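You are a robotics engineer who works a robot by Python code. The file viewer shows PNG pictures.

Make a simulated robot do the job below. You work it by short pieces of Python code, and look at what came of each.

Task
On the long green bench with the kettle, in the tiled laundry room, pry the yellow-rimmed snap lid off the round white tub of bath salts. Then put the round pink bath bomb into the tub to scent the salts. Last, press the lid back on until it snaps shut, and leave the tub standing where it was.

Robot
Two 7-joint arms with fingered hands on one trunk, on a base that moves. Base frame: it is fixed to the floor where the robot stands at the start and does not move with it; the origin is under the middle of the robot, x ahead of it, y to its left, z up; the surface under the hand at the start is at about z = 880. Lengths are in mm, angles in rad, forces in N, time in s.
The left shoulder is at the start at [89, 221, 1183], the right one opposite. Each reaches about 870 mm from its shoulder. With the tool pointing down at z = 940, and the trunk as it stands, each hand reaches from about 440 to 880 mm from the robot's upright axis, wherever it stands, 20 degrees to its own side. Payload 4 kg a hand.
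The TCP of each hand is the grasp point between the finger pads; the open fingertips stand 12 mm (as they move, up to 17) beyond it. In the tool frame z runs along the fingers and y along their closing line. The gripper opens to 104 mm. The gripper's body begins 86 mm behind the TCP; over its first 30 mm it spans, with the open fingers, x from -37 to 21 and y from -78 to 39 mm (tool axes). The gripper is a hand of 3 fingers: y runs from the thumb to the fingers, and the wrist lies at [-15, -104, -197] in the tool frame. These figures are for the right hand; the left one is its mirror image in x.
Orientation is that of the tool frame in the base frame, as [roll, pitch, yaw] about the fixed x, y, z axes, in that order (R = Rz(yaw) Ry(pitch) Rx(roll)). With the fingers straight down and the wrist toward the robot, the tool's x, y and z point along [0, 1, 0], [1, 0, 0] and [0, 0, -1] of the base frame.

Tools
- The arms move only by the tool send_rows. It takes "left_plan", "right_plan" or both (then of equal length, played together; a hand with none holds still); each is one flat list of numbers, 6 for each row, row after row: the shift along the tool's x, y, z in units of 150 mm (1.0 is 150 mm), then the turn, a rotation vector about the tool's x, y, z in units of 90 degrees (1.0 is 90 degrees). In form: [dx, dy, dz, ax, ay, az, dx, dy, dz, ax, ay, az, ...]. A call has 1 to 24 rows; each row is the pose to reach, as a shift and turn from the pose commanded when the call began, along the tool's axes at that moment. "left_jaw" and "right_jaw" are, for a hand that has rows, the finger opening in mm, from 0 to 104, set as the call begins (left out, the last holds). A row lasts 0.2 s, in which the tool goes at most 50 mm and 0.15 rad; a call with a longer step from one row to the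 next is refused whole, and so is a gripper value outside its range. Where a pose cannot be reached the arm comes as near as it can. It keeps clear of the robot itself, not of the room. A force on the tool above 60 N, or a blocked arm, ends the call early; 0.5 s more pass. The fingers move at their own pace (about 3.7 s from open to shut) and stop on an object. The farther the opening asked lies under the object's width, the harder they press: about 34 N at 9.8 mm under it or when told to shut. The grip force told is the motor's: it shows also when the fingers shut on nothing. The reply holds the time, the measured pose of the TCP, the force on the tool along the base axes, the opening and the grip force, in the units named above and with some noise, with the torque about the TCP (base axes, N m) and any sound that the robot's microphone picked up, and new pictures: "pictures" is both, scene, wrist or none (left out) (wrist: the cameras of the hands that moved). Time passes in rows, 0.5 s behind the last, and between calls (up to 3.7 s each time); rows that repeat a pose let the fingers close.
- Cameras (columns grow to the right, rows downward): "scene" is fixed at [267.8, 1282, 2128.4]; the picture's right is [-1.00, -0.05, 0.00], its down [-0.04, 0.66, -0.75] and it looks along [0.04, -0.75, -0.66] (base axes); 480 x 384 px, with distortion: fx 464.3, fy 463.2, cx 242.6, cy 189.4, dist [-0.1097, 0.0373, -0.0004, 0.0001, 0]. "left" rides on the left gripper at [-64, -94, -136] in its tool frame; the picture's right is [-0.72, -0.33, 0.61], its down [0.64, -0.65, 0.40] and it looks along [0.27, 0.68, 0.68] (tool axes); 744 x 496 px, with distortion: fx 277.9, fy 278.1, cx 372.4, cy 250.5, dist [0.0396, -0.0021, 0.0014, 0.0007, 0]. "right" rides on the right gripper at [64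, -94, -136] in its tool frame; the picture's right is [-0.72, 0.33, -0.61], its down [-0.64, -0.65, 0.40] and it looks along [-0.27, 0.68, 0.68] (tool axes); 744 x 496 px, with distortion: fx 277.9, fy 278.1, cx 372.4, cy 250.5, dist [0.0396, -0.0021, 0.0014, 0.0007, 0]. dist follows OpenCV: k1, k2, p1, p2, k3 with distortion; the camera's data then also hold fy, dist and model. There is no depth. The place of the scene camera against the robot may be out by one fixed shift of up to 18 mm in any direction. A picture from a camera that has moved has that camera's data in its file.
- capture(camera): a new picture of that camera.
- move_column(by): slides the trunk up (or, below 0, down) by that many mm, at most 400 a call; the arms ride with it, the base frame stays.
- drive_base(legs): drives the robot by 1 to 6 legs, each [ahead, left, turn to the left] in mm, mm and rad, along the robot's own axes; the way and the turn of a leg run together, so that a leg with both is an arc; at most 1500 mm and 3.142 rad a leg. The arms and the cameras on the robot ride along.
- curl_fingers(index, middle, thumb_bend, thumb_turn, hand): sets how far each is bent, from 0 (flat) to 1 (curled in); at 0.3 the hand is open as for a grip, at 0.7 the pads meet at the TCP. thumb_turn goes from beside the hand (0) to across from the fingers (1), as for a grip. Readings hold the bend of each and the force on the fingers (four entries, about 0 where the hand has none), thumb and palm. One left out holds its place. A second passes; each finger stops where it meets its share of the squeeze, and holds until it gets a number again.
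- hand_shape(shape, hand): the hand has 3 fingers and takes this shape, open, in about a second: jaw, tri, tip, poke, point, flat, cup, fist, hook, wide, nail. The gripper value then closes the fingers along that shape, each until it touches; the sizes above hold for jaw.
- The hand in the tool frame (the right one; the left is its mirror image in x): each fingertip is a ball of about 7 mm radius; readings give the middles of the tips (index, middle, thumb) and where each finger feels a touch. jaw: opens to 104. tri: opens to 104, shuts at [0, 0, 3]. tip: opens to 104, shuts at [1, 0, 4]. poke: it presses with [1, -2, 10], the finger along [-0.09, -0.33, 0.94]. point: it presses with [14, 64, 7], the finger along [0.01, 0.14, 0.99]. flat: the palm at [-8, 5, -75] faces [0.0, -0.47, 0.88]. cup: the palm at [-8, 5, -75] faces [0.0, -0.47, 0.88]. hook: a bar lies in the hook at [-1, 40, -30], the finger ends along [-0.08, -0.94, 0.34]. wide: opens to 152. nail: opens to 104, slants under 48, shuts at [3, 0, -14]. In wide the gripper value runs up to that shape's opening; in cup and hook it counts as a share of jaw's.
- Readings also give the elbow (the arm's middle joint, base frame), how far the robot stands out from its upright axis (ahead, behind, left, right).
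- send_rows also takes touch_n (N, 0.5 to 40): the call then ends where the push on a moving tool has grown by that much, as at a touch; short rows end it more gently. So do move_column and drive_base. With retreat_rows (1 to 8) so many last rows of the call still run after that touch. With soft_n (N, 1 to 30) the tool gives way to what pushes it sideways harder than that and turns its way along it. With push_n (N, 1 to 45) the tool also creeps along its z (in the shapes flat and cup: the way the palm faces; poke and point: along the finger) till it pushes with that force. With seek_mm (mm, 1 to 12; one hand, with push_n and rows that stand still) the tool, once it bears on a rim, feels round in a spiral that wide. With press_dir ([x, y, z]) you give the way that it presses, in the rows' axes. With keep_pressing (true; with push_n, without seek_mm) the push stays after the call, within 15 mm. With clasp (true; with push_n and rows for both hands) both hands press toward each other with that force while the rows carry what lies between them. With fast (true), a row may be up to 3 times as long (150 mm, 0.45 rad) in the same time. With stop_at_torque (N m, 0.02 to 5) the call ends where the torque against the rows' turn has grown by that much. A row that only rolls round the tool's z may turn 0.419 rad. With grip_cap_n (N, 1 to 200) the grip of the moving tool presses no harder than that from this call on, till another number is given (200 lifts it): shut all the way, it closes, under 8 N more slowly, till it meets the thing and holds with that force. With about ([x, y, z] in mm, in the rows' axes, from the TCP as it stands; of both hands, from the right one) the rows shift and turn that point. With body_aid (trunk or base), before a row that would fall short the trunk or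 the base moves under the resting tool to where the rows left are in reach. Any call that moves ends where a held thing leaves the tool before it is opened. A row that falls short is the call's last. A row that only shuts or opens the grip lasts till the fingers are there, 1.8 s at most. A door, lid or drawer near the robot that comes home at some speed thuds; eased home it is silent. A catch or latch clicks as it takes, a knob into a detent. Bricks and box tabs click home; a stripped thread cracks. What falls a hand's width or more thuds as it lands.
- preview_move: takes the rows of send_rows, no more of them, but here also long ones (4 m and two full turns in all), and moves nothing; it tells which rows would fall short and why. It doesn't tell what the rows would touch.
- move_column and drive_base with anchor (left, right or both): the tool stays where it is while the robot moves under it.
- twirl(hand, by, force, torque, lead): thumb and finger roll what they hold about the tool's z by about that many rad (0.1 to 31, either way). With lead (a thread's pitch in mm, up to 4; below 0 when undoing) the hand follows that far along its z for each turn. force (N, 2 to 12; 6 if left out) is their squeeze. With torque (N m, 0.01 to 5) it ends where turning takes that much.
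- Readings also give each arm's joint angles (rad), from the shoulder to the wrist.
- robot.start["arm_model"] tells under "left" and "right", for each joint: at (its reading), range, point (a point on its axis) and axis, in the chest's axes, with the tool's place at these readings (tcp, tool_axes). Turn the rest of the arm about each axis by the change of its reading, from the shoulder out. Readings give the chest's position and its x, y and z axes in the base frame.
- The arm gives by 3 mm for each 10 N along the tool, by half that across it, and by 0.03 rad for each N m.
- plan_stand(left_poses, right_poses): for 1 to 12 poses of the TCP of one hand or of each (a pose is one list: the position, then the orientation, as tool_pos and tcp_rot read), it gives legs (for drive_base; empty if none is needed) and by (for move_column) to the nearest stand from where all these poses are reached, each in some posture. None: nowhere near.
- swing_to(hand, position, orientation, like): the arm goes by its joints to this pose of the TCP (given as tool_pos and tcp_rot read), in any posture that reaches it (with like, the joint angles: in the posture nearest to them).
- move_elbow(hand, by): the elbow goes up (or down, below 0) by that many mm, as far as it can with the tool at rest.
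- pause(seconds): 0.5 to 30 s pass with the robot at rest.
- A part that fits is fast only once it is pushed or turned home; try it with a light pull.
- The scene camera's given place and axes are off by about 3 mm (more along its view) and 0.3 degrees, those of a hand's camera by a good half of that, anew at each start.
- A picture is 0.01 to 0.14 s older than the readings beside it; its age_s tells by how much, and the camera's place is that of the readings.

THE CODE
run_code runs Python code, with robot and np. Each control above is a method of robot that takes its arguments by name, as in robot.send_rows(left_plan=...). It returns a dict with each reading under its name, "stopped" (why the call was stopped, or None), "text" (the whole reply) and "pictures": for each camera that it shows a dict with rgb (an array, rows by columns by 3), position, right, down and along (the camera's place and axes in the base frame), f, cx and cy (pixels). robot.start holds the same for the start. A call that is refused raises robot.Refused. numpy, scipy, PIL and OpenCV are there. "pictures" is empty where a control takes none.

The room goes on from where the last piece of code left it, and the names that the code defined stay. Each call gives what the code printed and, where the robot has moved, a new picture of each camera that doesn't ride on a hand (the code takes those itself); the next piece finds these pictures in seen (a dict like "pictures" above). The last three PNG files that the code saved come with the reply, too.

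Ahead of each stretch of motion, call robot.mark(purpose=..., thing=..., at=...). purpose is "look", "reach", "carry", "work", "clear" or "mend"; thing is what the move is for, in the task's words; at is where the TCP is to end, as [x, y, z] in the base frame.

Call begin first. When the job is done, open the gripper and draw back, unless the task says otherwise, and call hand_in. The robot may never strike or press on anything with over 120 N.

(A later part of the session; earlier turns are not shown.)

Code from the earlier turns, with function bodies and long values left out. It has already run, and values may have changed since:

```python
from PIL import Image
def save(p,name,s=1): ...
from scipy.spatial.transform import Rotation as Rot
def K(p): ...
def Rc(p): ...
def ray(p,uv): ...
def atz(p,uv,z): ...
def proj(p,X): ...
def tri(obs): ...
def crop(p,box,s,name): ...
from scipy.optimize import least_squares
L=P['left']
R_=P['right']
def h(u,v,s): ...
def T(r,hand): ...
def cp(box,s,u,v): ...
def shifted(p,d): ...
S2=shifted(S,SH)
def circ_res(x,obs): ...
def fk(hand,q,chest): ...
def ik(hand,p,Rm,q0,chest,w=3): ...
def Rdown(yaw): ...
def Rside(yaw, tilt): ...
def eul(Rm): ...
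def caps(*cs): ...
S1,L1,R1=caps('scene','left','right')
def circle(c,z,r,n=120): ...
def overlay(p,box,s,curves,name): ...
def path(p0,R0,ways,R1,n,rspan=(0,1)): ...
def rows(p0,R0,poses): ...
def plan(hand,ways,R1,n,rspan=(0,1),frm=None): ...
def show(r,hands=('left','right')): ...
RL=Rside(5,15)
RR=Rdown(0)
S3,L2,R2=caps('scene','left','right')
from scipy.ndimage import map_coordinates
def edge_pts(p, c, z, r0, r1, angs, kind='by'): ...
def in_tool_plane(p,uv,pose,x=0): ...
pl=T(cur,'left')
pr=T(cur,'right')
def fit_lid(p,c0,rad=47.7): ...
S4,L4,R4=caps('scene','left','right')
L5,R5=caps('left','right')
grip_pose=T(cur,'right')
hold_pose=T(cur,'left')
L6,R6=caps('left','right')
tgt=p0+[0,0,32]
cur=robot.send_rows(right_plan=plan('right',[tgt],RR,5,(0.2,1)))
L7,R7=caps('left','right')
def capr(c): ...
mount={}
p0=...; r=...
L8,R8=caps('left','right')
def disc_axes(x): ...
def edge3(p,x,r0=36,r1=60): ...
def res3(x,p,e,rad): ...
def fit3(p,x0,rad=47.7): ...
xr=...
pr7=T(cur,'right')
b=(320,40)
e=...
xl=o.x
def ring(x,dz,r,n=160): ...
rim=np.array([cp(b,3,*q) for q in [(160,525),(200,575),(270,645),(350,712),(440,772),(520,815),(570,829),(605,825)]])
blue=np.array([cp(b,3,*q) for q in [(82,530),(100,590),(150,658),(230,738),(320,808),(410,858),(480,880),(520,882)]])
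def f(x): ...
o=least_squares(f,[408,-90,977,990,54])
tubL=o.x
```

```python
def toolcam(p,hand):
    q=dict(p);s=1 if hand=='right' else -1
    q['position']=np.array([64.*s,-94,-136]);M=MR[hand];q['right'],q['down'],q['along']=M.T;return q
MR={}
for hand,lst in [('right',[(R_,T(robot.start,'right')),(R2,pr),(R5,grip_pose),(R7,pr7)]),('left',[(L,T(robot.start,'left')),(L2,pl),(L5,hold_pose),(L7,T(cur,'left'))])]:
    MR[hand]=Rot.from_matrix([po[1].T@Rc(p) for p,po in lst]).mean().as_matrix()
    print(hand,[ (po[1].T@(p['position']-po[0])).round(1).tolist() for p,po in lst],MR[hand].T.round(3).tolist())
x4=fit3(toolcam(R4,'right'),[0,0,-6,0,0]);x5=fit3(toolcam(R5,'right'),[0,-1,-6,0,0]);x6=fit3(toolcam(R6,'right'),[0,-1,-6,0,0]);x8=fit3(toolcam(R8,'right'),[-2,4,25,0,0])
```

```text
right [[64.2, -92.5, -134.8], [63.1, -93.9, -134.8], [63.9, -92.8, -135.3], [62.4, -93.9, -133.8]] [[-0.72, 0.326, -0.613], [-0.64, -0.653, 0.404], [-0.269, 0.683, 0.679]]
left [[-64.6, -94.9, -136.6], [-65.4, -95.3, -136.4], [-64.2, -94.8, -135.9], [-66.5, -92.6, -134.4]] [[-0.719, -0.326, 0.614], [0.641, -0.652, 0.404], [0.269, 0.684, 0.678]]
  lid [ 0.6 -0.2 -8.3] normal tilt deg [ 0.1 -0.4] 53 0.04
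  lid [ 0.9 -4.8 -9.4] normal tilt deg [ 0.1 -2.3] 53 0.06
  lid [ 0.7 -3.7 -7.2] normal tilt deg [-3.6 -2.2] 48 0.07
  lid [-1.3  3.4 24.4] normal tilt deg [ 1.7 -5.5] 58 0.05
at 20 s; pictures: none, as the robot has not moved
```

```python
def rot_z_to(n):
    ax=np.cross([0,0,1.],n);s=np.linalg.norm(ax);return Rot.from_rotvec(ax/s*np.arcsin(s))
Rr=rot_z_to(disc_axes(x8)[2]);d=x8[:3]-Rr.apply([-1.5,-2,-13.5]);print(d,np.degrees(Rr.as_rotvec()))
p0,R0=T(cur,'right')
robot.mark(purpose='mend',thing='yellow-rimmed snap lid',at=(p0+R0@d).tolist())
sz=[.02,.06,.12,.22,.4,.65,.88,1];sr=[.2,.45,.7,.9,1,1,1,1];rp_=[]
for a,b_ in zip(sz,sr): rp_+=[d[0]*b_/150,d[1]*b_/150,d[2]*a/150]+list(Rr.as_rotvec()*b_/(np.pi/2))
cur=robot.send_rows(right_plan=[float(x) for x in rp_],right_jaw=134);show(cur,('right',))
L9,R9=caps('left','right');x9=fit3(toolcam(R9,'right'),[0,-1,-13,0,0])
if cur['stopped'] is None and np.abs(x9[:3]-[-1.5,-2,-13.5]).max()<3.5:
    cur=robot.send_rows(right_plan=[0]*6,right_jaw=104,grip_cap_n=6);show(cur,('right',))
    L9,R9=caps('left','right');x9=fit3(toolcam(R9,'right'),[0,-1,-13,0,0])
save(L9,'left.png',2);save(R9,'right.png',2)
```

```text
[ 0.56974992  4.09099819 37.94704251] [ 5.54116329  1.6628521  -0.        ]
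stopped: None
clock: 22.0
right_tool_pos: [414.0, -88.7, 982.8]
right_tcp_rot: [-3.061, -0.029, 1.573]
right_force: [0.3, 0.6, 0.1]
right_ft_torque: [-0.01, 0.0, -0.01]
right_grip_width: 133.7
right_grasp_force: 0.0
right_shape: wide
right_bend: [0.21, 0.22, 0.0, 1.0]
right_finger forces: [0.0, 0.0, 0.0, 0.0, 0.0, 0.0]
right_fingertips: [[5.6, 74.0, -7.5], [-10.4, 74.3, -5.4], [-0.2, -74.0, -6.4]]
right_joint angles: [1.358, 0.922, -1.204, 1.824, 1.054, -1.335, 1.239]
right_elbow: [170.3, -394.1, 1189.5]
right joints allow a turn about the tool's z of: [2.443, -2.618]
robot x, y, heading: [-187.8, -2.1, -0.004]
chest position: [-186.8, -0.9, 1171.1]
  lid [ -0.9  -2.7 -12.2] normal tilt deg [ 0.1 -0.5] 52 0.05
stopped: None
clock: 23.2
right_tool_pos: [414.2, -88.8, 983.3]
right_tcp_rot: [-3.056, -0.028, 1.569]
right_force: [1.0, -0.1, 2.0]
right_mean force: [0.72, 0.1, 0.81]
right_ft_torque: [0.01, -0.07, -0.03]
right_grip_width: 116.4
right_grasp_force: 5.6
right_shape: wide
right_bend: [0.29, 0.29, 0.03, 0.98]
right_finger forces: [5.3, 0.8, 0.0, 0.0, 5.6, 0.1]
right_fingertips: [[5.7, 62.0, 0.8], [-10.5, 59.5, 2.1], [1.5, -66.5, -2.5]]
right_touch: [[6.3, 54.9, -11.4], [-10.1, 55.0, -2.6], [-0.6, -59.8, -11.1]]
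right_joint angles: [1.358, 0.92, -1.203, 1.819, 1.063, -1.337, 1.234]
right_elbow: [170.6, -392.2, 1188.8]
right joints allow a turn about the tool's z of: [2.443, -2.618]
robot x, y, heading: [-187.8, -2.1, -0.004]
chest position: [-187.0, -0.7, 1171.1]
  lid [ -1.   -3.7 -11.7] normal tilt deg [-1.5 -2. ] 61 0.04
at 23 s; pictures: scene, left.png, right.png
```

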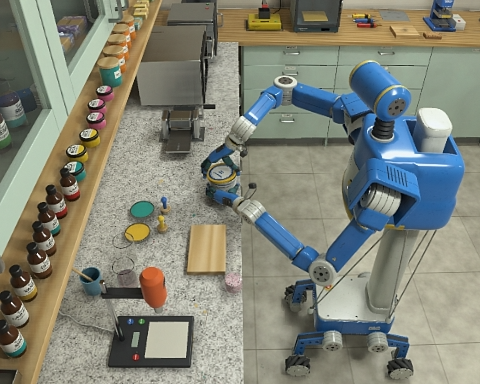

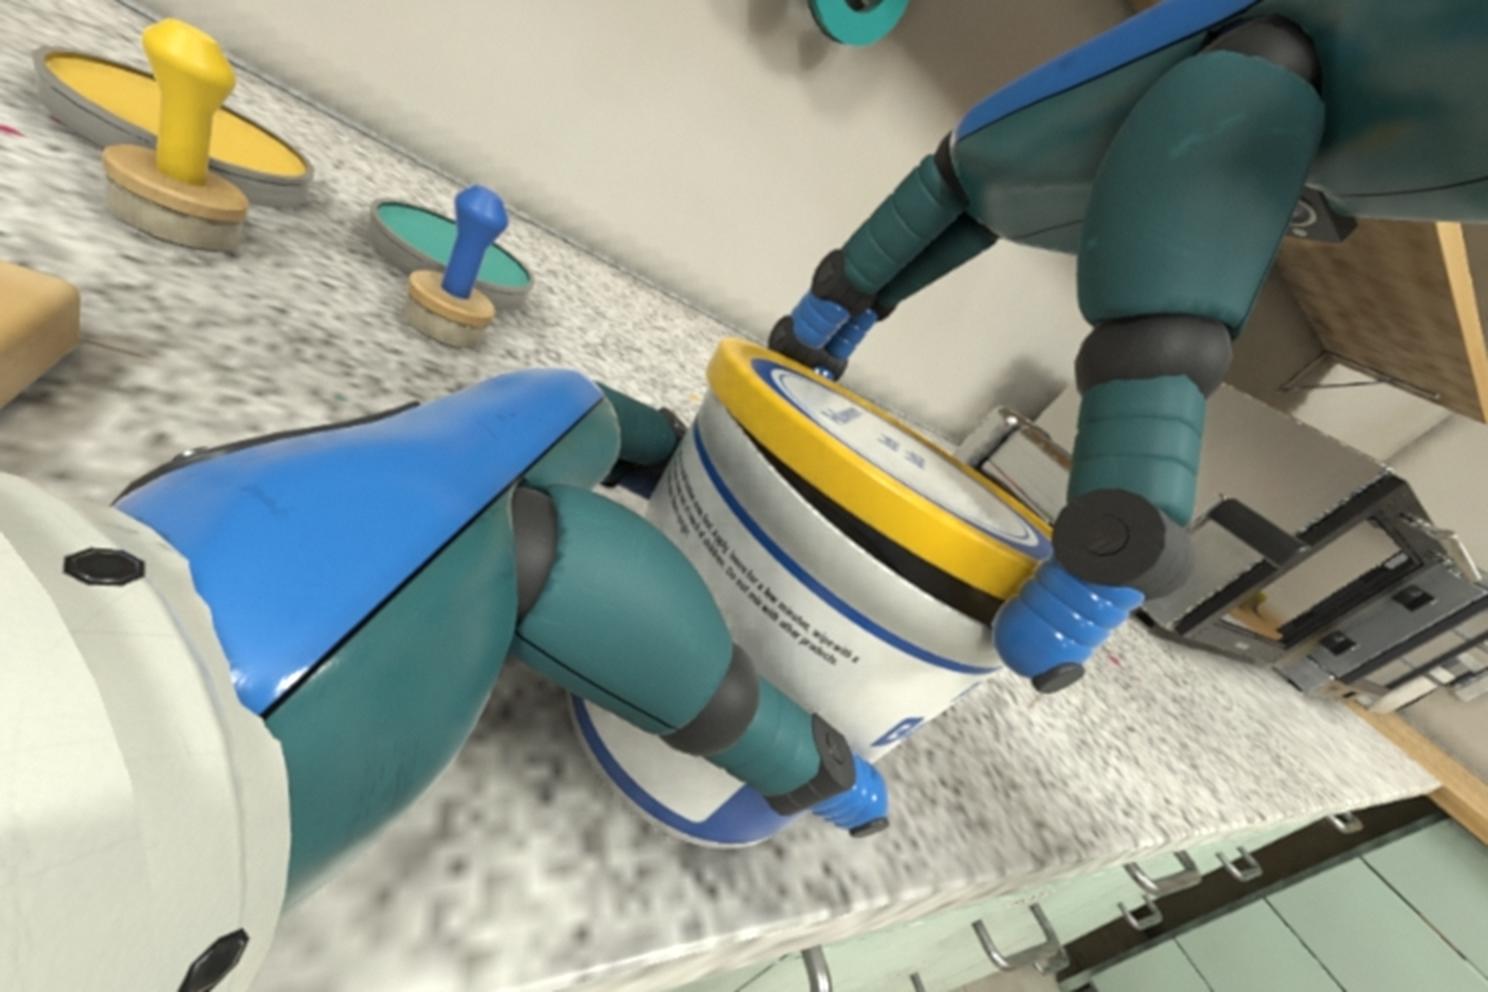

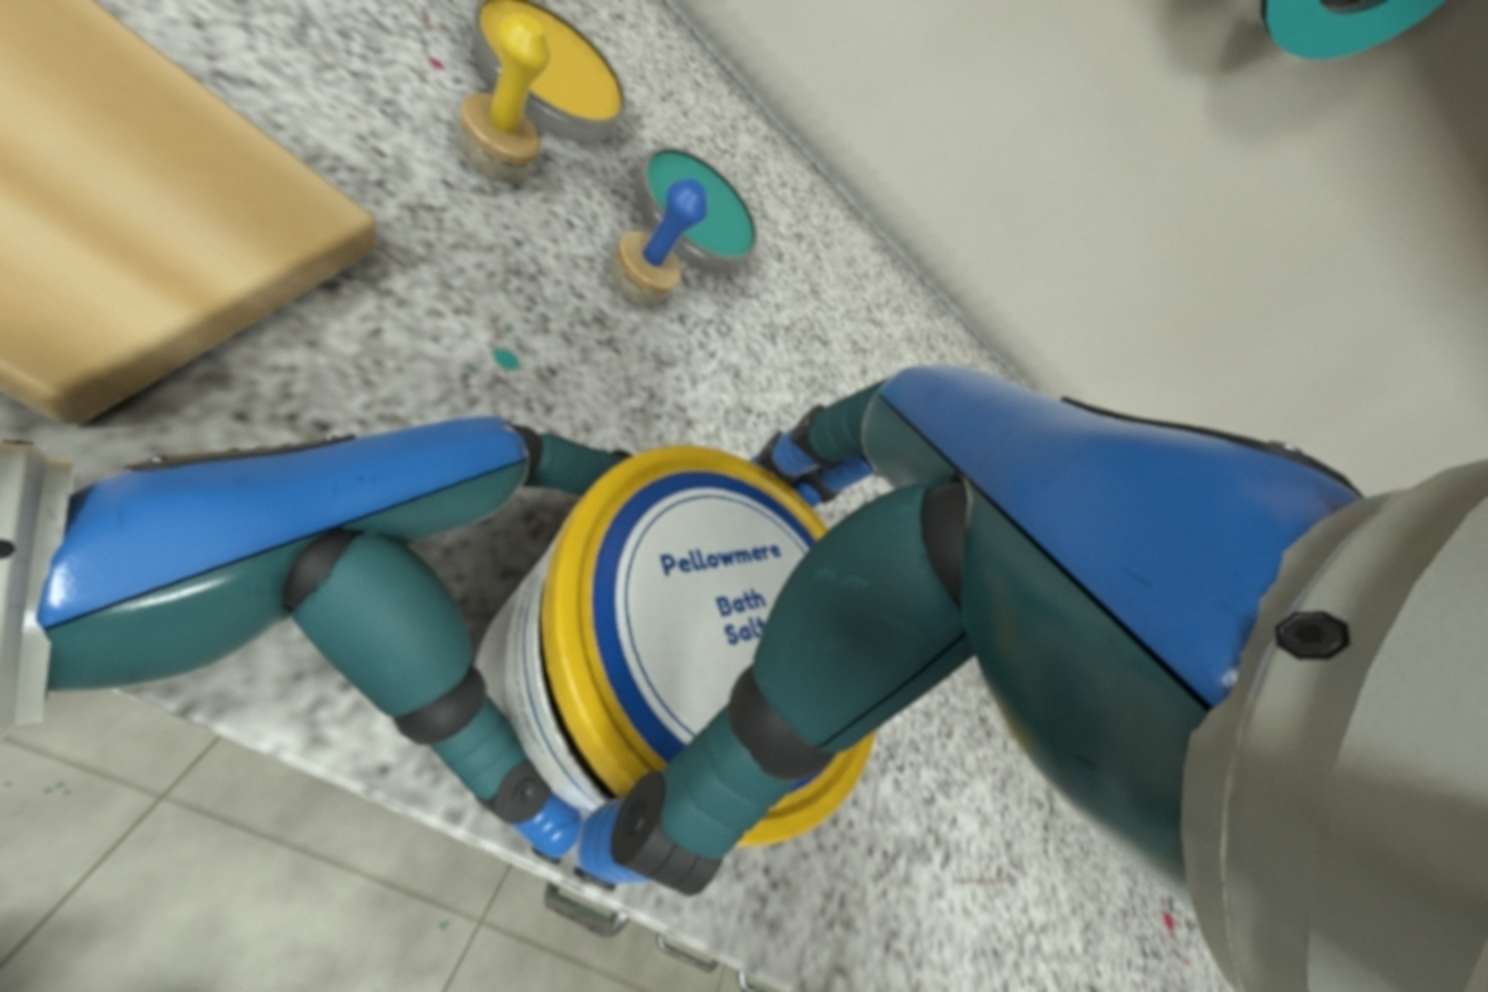

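```python
p0,R0=T(cur,'right')
tgt=p0+[0,0,28]
robot.mark(purpose='carry',thing='yellow-rimmed snap lid',at=tgt.tolist())
cur=robot.send_rows(right_plan=plan('right',[tgt],None,5));show(cur,('right',))
L10,R10=caps('left','right');x10=fit3(toolcam(R10,'right'),x9)
save(L10,'left.png',2);save(R10,'right.png',2)
```

```text
stopped: None
clock: 24.6
right_tool_pos: [411.4, -85.5, 1011.6]
right_tcp_rot: [-3.054, -0.027, 1.572]
right_force: [-0.3, -0.7, -0.2]
right_ft_torque: [-0.01, 0.02, 0.02]
right_grip_width: 114.1
right_grasp_force: 6.1
right_shape: wide
right_bend: [0.27, 0.3, 0.08, 0.97]
right_finger forces: [6.4, 1.5, 0.1, 0.0, 7.8, 0.0]
right_fingertips: [[6.1, 63.5, 1.4], [-11.4, 60.2, 2.8], [-0.3, -65.1, -2.1]]
right_touch: [[5.8, 55.5, -8.6], [-11.4, 54.5, -0.7], [0.3, -59.5, -11.7]]
right_joint angles: [1.398, 0.925, -1.169, 1.819, 1.112, -1.382, 1.216]
right_elbow: [170.2, -391.4, 1202.0]
right joints allow a turn about the tool's z of: [2.269, -2.618]
robot x, y, heading: [-187.8, -2.1, -0.004]
chest position: [-187.0, -0.7, 1171.0]
  lid [ -1.3  -3.3 -10.7] normal tilt deg [-4.8 -2.2] 64 0.04
at 25 s; pictures: scene, left.png, right.png
```

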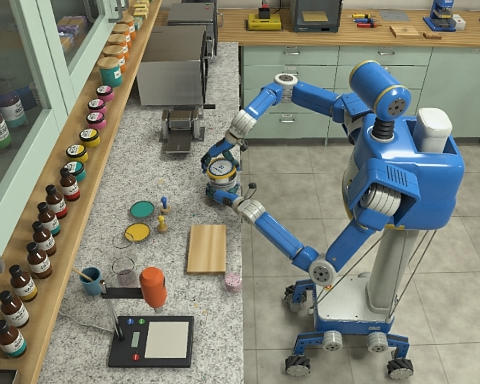

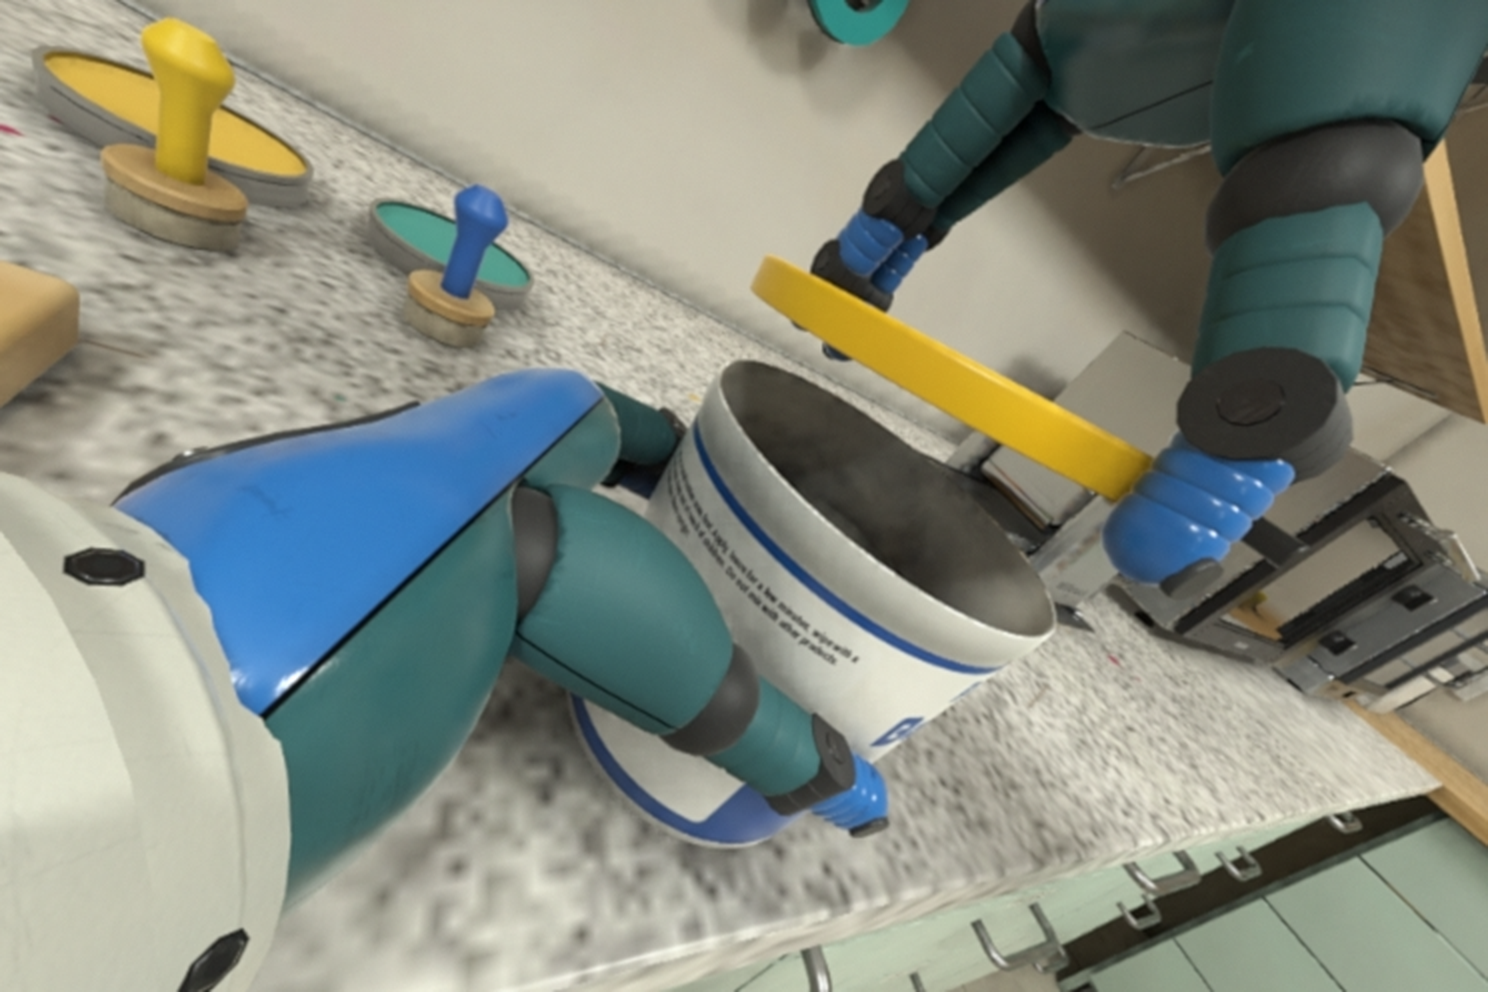

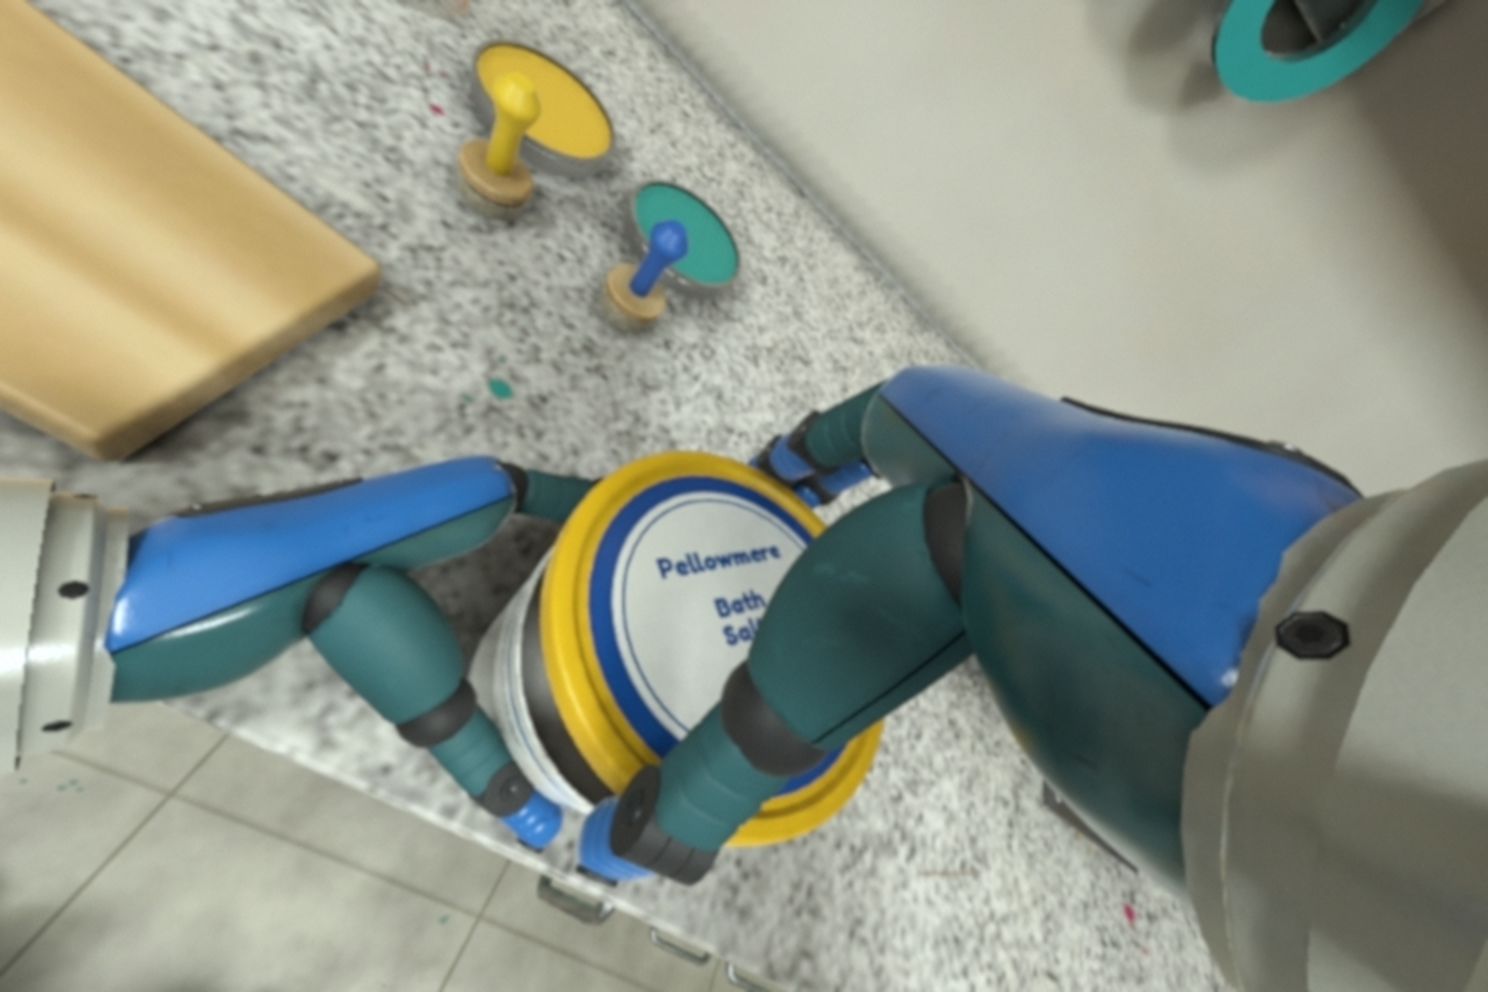

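```python
r,R11=capr('right');print({k:v for k,v in r.items() if k!='pictures'});x11=fit3(toolcam(R11,'right'),x10);print(R10['age_s'],R11['age_s'])
L11,=caps('left');crop(L11,(330,100,680,400),4,'a.png')
```

```text
{'stopped': None, 'text': 'taken', 'taken': ''}
  lid [ -1.3  -3.3 -10.7] normal tilt deg [-4.8 -2.2] 64 0.03
0.125 0.125
at 25 s; pictures: a.png
```

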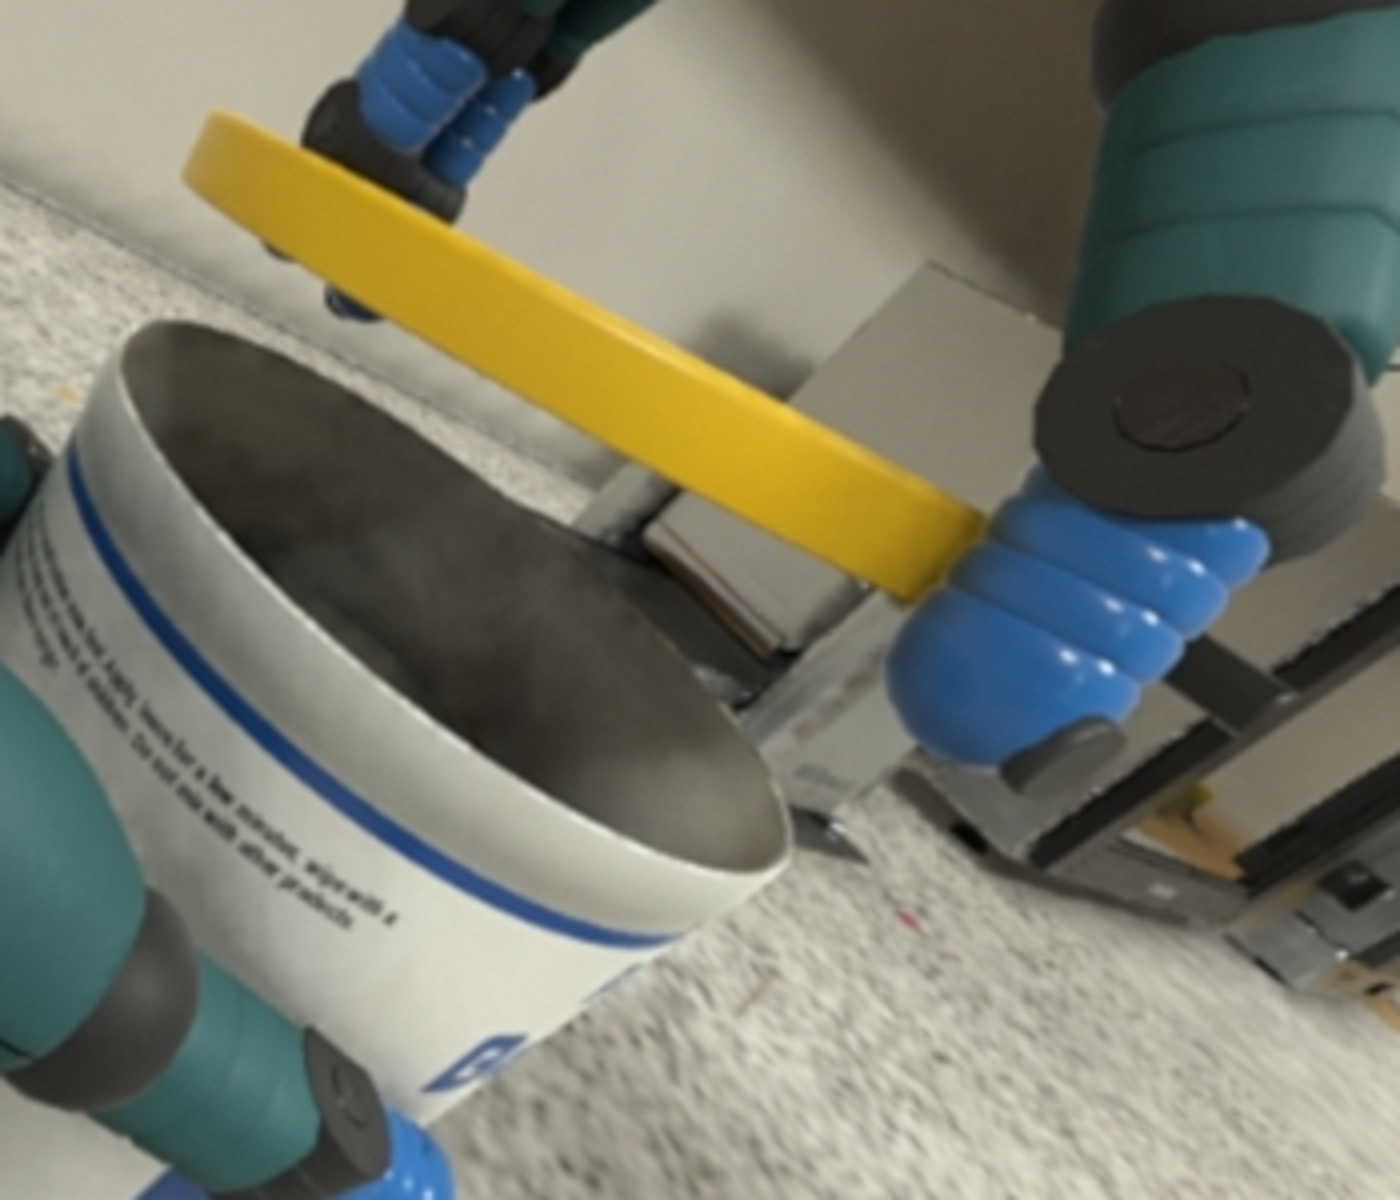

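```python
print('crank',tri([(S2,h(644,320,3)),(R1,h(882,772,2))]),tri([(S2,h(613,320,3)),(R1,h(886,718,2))]))
# tub rim from the left camera, for later
b=(330,100)
rim=np.array([cp(b,4,*q) for q in [(118,375),(130,338),(175,320),(250,345),(350,398),(450,462),(680,655),(750,740),(785,805),(788,850),(745,872),(660,860),(560,812),(440,730),(330,635),(230,535),(150,440)]])
o=least_squares(lambda x:circ_res(np.r_[x,54.],[(L11,rim,1)]),[408,-90,990],loss='soft_l1');print(o.x,o.fun.round(1));rimL=o.x
p0,R0=T(cur,'right')
Rlev=RR@rot_z_to(disc_axes(x11)[2]).inv().as_matrix()
park=np.array([462,-238,915.])
N=16
pp=path(p0,R0,[[432,-165,1010],[455,-226,975],park],Rlev,10,(0,.7));pp+= [pp[-1]]*(N-10)
for p,_ in pp[:10]: print(p.round(),round(np.linalg.norm(p[:2]-[408,-89])))
rp_=rows(p0,R0,pp)
pl0,Rl0=T(cur,'left')
BB=np.array([338.2,355.2]);RB=Rdown(0);preB=np.array([BB[0],BB[1],985.])
lpp=[(pl0,Rl0)]*3+path(pl0,Rl0,[pl0-RL[:,2]*85,[372,180,1000],preB],RB,N-3,(0.2,1))
lp=rows(pl0,Rl0,lpp)
a=np.array(lp).reshape(-1,6);print(np.linalg.norm(np.diff(a[:,:3],axis=0),axis=1).max()*150,np.linalg.norm(np.diff(a[:,3:],axis=0),axis=1).max()*np.pi/2)
print(robot.preview_move(left_plan=lp,right_plan=rp_)['text'])
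```

```text
crank (array([ 477.81378615, -506.79670945, 1031.1983273 ]), [array([0.3, 0.5]), array([ 1.4, -0.6])]) (array([ 522.86183362, -497.67884621, 1035.29192121]), [array([0.3, 0.5]), array([ 1.3, -0.4])])
[407.1741983  -92.99064864 987.0762584 ] [ 1.2  0.4  1.7 -0.2 -3.  -3.2  1.1  1.   0.3 -0.4 -1.   0.2  0.5 -0.1
 -1.3 -1.3  0.3]
[ 414.  -97. 1012.] 10
[ 418. -114. 1013.] 27
[ 424. -137. 1013.] 51
[ 431. -163. 1010.] 78
[ 441. -191. 1002.] 107
[ 450. -215.  988.] 133
[ 457. -230.  968.] 149
[ 460. -235.  946.] 155
[ 461. -237.  927.] 158
[ 462. -238.  915.] 158
46.293007537175875 0.166301707787618
every row is in reach
left fingertips at the last pose, as now bent (base frame): [[397.0, 349.0, 983.0], [395.0, 366.0, 980.0], [283.0, 355.0, 982.0]]
right fingertips at the last pose, as now bent (base frame): [[527.0, -234.0, 916.0], [524.0, -251.0, 912.0], [398.0, -239.0, 913.0]]
at 25 s; pictures: scene
```

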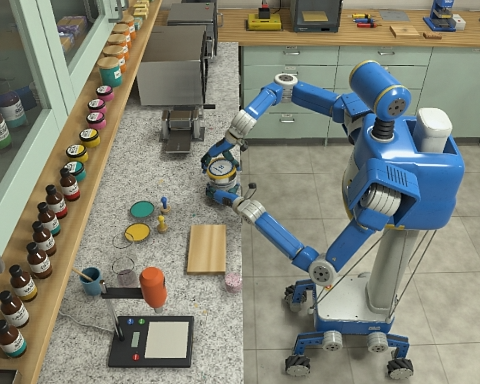

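```python
park=np.array([462,-252,912.]);N=9
pp=path(p0,R0,[[432,-170,1012],[454,-234,978],park],Rlev,N,(0,.7))
lpp=[(pl0,Rl0)]*3+path(pl0,Rl0,[pl0-RL[:,2]*90],Rl0,N-3)
robot.mark(purpose='carry',thing='yellow-rimmed snap lid',at=park.tolist())
cur=robot.send_rows(left_plan=rows(pl0,Rl0,lpp),right_plan=rows(p0,R0,pp),left_jaw=120);show(cur)
S12,L12,R12=caps('scene','left','right');x12=fit3(toolcam(R12,'right'),x11)
crop(S12,(185,135,260,210),14,'a.png');save(L12,'left.png',2);save(R12,'right.png',2)
```

```text
stopped: None
clock: 27.4
left_tool_pos: [401.0, -1.7, 953.3]
left_tcp_rot: [3.114, 1.309, 1.633]
left_force: [-0.4, 0.1, -0.2]
left_ft_torque: [0.01, -0.02, -0.02]
left_grip_width: 122.2
left_grasp_force: 0.1
left_shape: wide
left_bend: [0.26, 0.26, 0.02, 0.99]
left_finger forces: [0.0, 0.1, 0.1, 0.1, 0.0, 0.1]
left_fingertips: [[-6.1, 66.2, -1.7], [11.2, 66.8, 0.3], [0.0, -66.3, -2.8]]
left_joint angles: [0.318, 0.459, -0.4, 1.857, 0.944, -0.585, 1.056]
left_elbow: [10.4, 347.1, 903.5]
right_tool_pos: [466.9, -252.6, 911.5]
right_tcp_rot: [3.099, -0.081, 1.574]
right_force: [-0.2, -0.5, -1.1]
right_ft_torque: [0.0, -0.01, 0.01]
right_grip_width: 114.7
right_grasp_force: 6.2
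right_shape: wide
right_bend: [0.28, 0.29, 0.08, 0.97]
right_finger forces: [5.3, 1.8, 0.0, 0.1, 7.1, 0.1]
right_fingertips: [[6.1, 63.5, 1.4], [-10.4, 60.7, 3.3], [-0.5, -65.0, -2.1]]
right_touch: [[6.4, 55.5, -9.5], [-9.6, 56.7, -0.5], [-1.2, -58.8, -10.0]]
right_joint angles: [1.073, 1.187, -1.175, 1.705, 0.977, -0.883, 0.983]
right_elbow: [97.3, -473.2, 1158.2]
left joints allow a turn about the tool's z of: [0.175, -2.618]
right joints allow a turn about the tool's z of: [2.443, -2.094]
robot x, y, heading: [-187.8, -2.1, -0.004]
chest position: [-187.8, -1.0, 1170.9]
  lid [ -1.4  -3.1 -10.9] normal tilt deg [-1.8 -1.9] 55 0.03
at 27 s; pictures: scene, a.png, left.png, right.png
```

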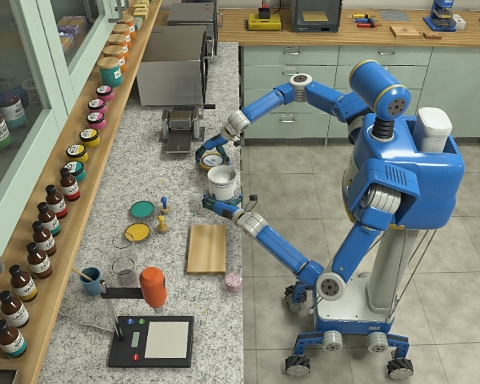

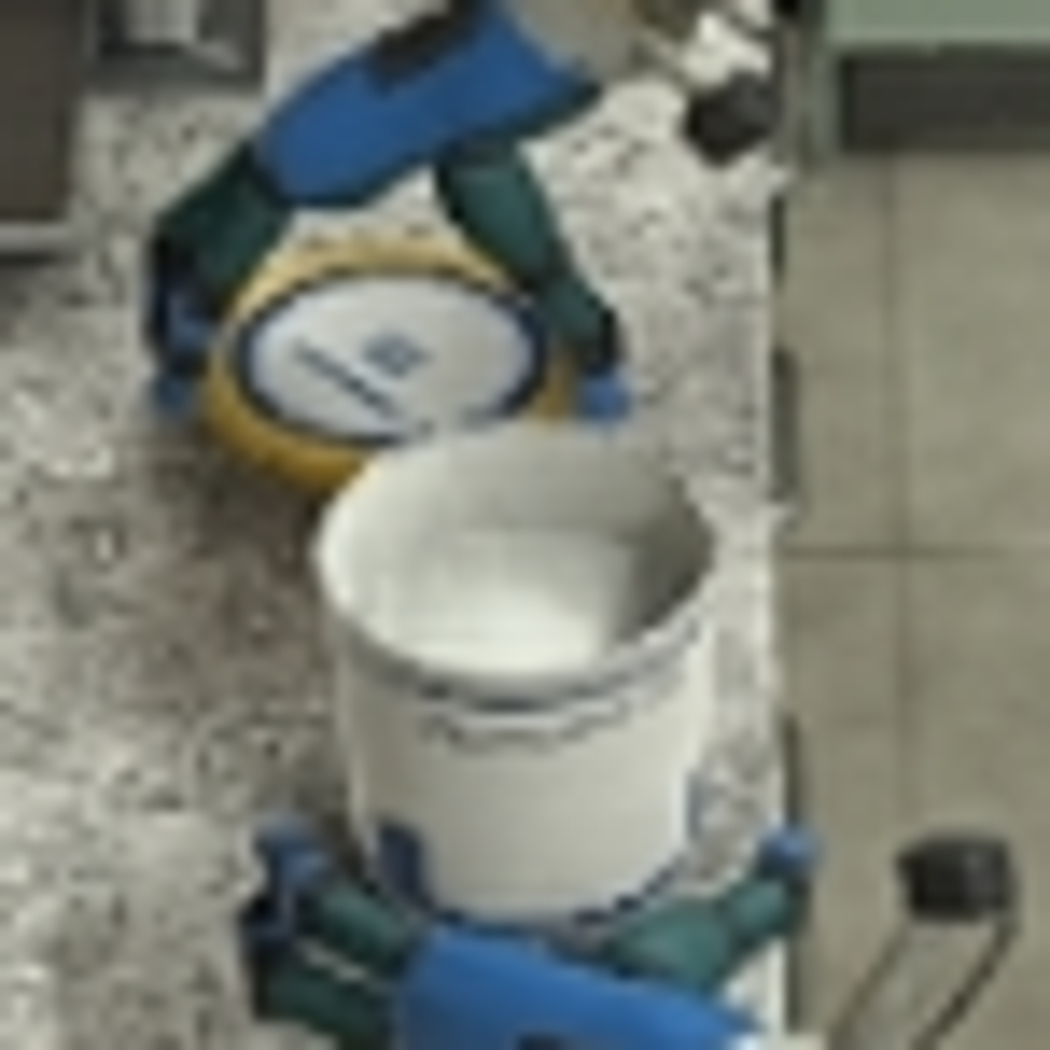

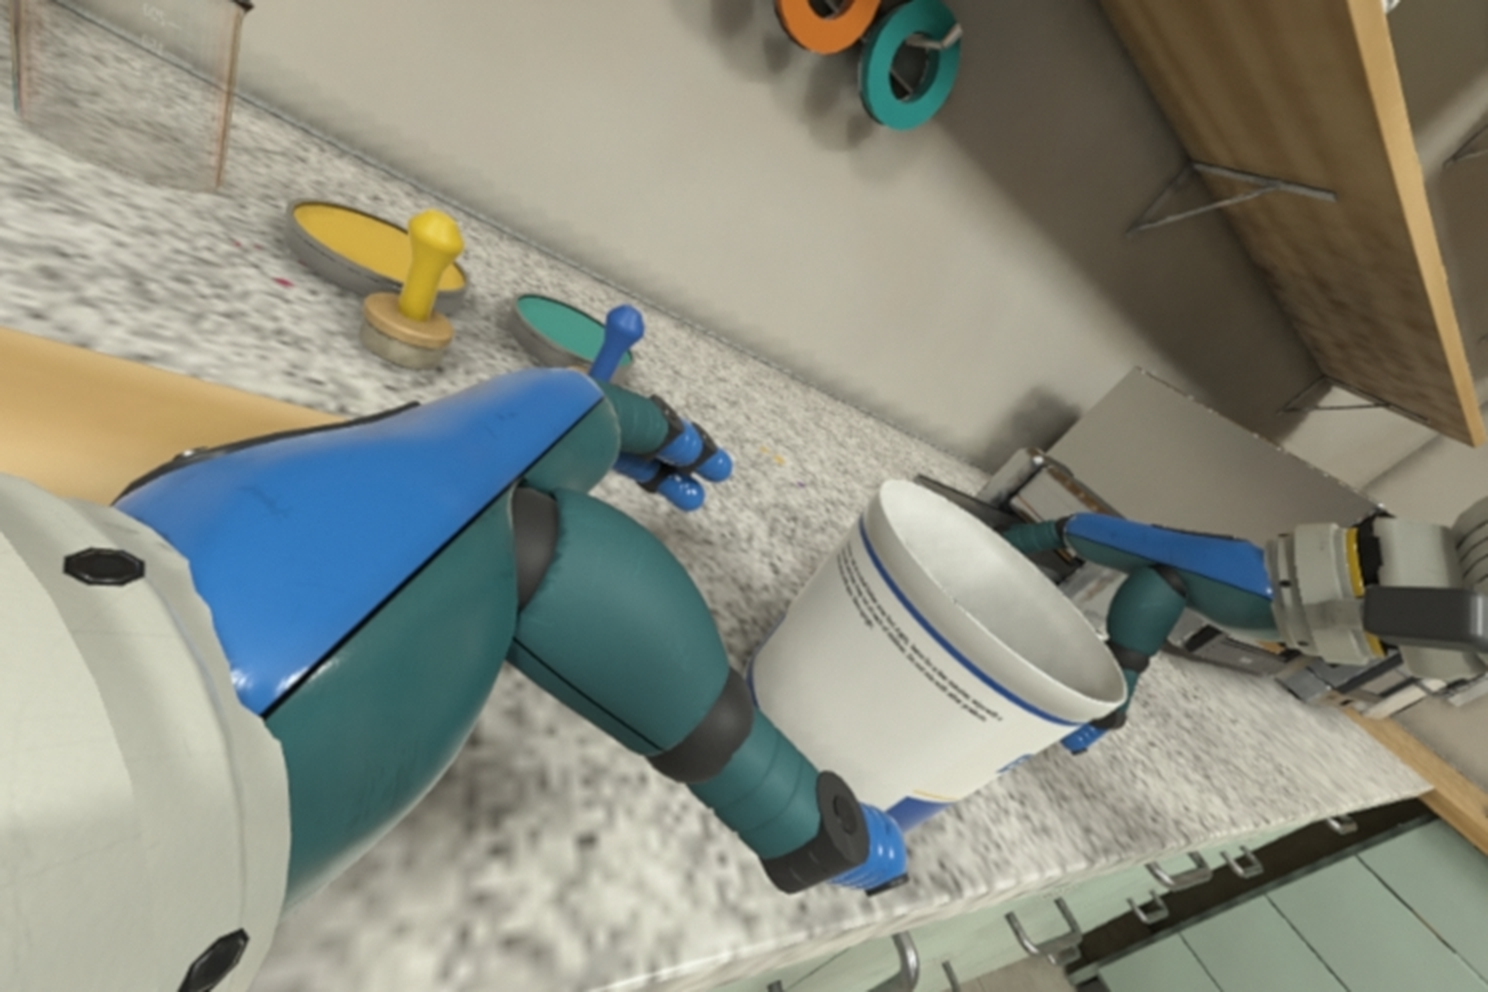

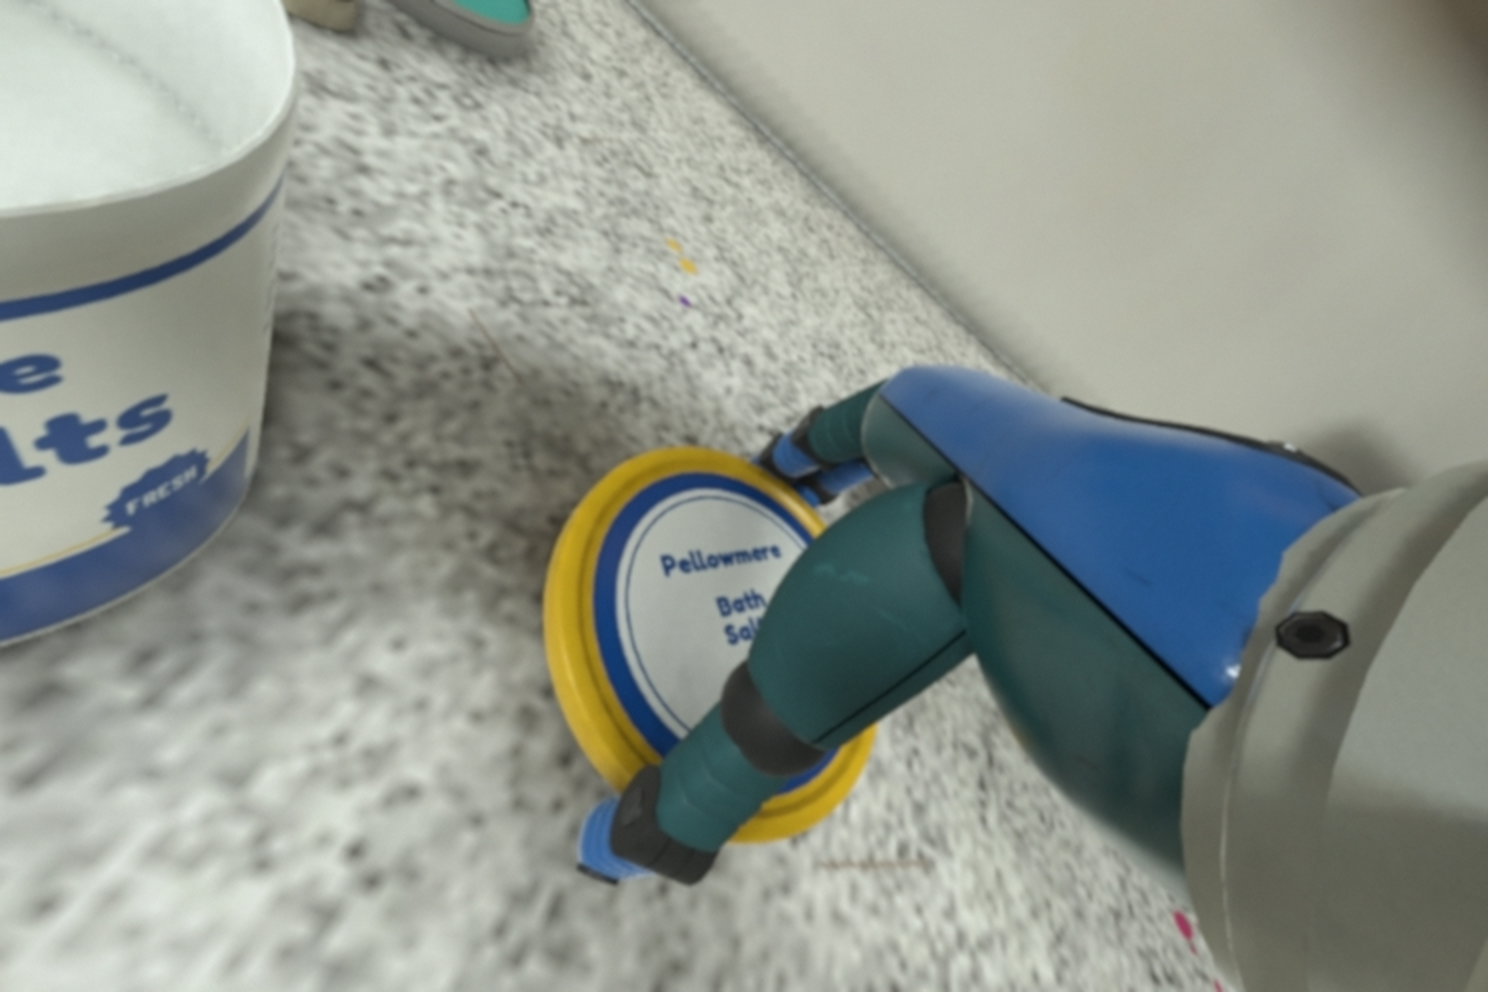

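```python
def enh(p,box,s,name,lo,hi):
    im=Image.fromarray(p['rgb']).crop(box); im=np.array(im.resize((im.width*s,im.height*s),Image.BICUBIC)).astype(float)
    Image.fromarray(np.clip((im-lo)/(hi-lo)*255,0,255).astype(np.uint8)).save(name)
enh(R12,(0,0,170,170),6,'a.png',130,240);enh(L12,(420,225,580,375),7,'b.png',100,240);crop(S12,(218,265,250,300),28,'c.png')
def cyl_far(p,uv,c,rad):
    d=ray(p,uv);o=np.array(p['position']);out=[]
    for v in d:
        a=v[:2]@v[:2];b=2*v[:2]@(o[:2]-c);cc=(o[:2]-c)@(o[:2]-c)-rad**2
        t=(-b+np.sqrt(max(b*b-4*a*cc,0)))/2/a;out.append(o+t*v)
    return np.array(out)
rr=[h(*q,2) for q in [(0,216),(100,205),(180,183),(240,155),(280,112),(295,60),(282,5)]]
o=least_squares(lambda x:circ_res(np.r_[x,54.],[(R12,rr,1)]),[408,-90,990]);print(o.x,o.fun.round(1))
print(cyl_far(R12,[h(*q,2) for q in [(50,5),(110,42),(160,83),(200,120),(218,145)]],o.x[:2],51.5).round(1))
```

```text
[408.48769542 -91.86061853 988.25051461] [-0.2  0.2  0.1  0.1 -0.2 -0.   0.1]
[[ 458.3  -78.7  953.6]
 [ 459.7  -86.5  953.8]
 [ 459.9  -94.3  953. ]
 [ 458.9 -102.2  952.7]
 [ 458.  -106.2  951.3]]
at 27 s; pictures: a.png, b.png, c.png
```

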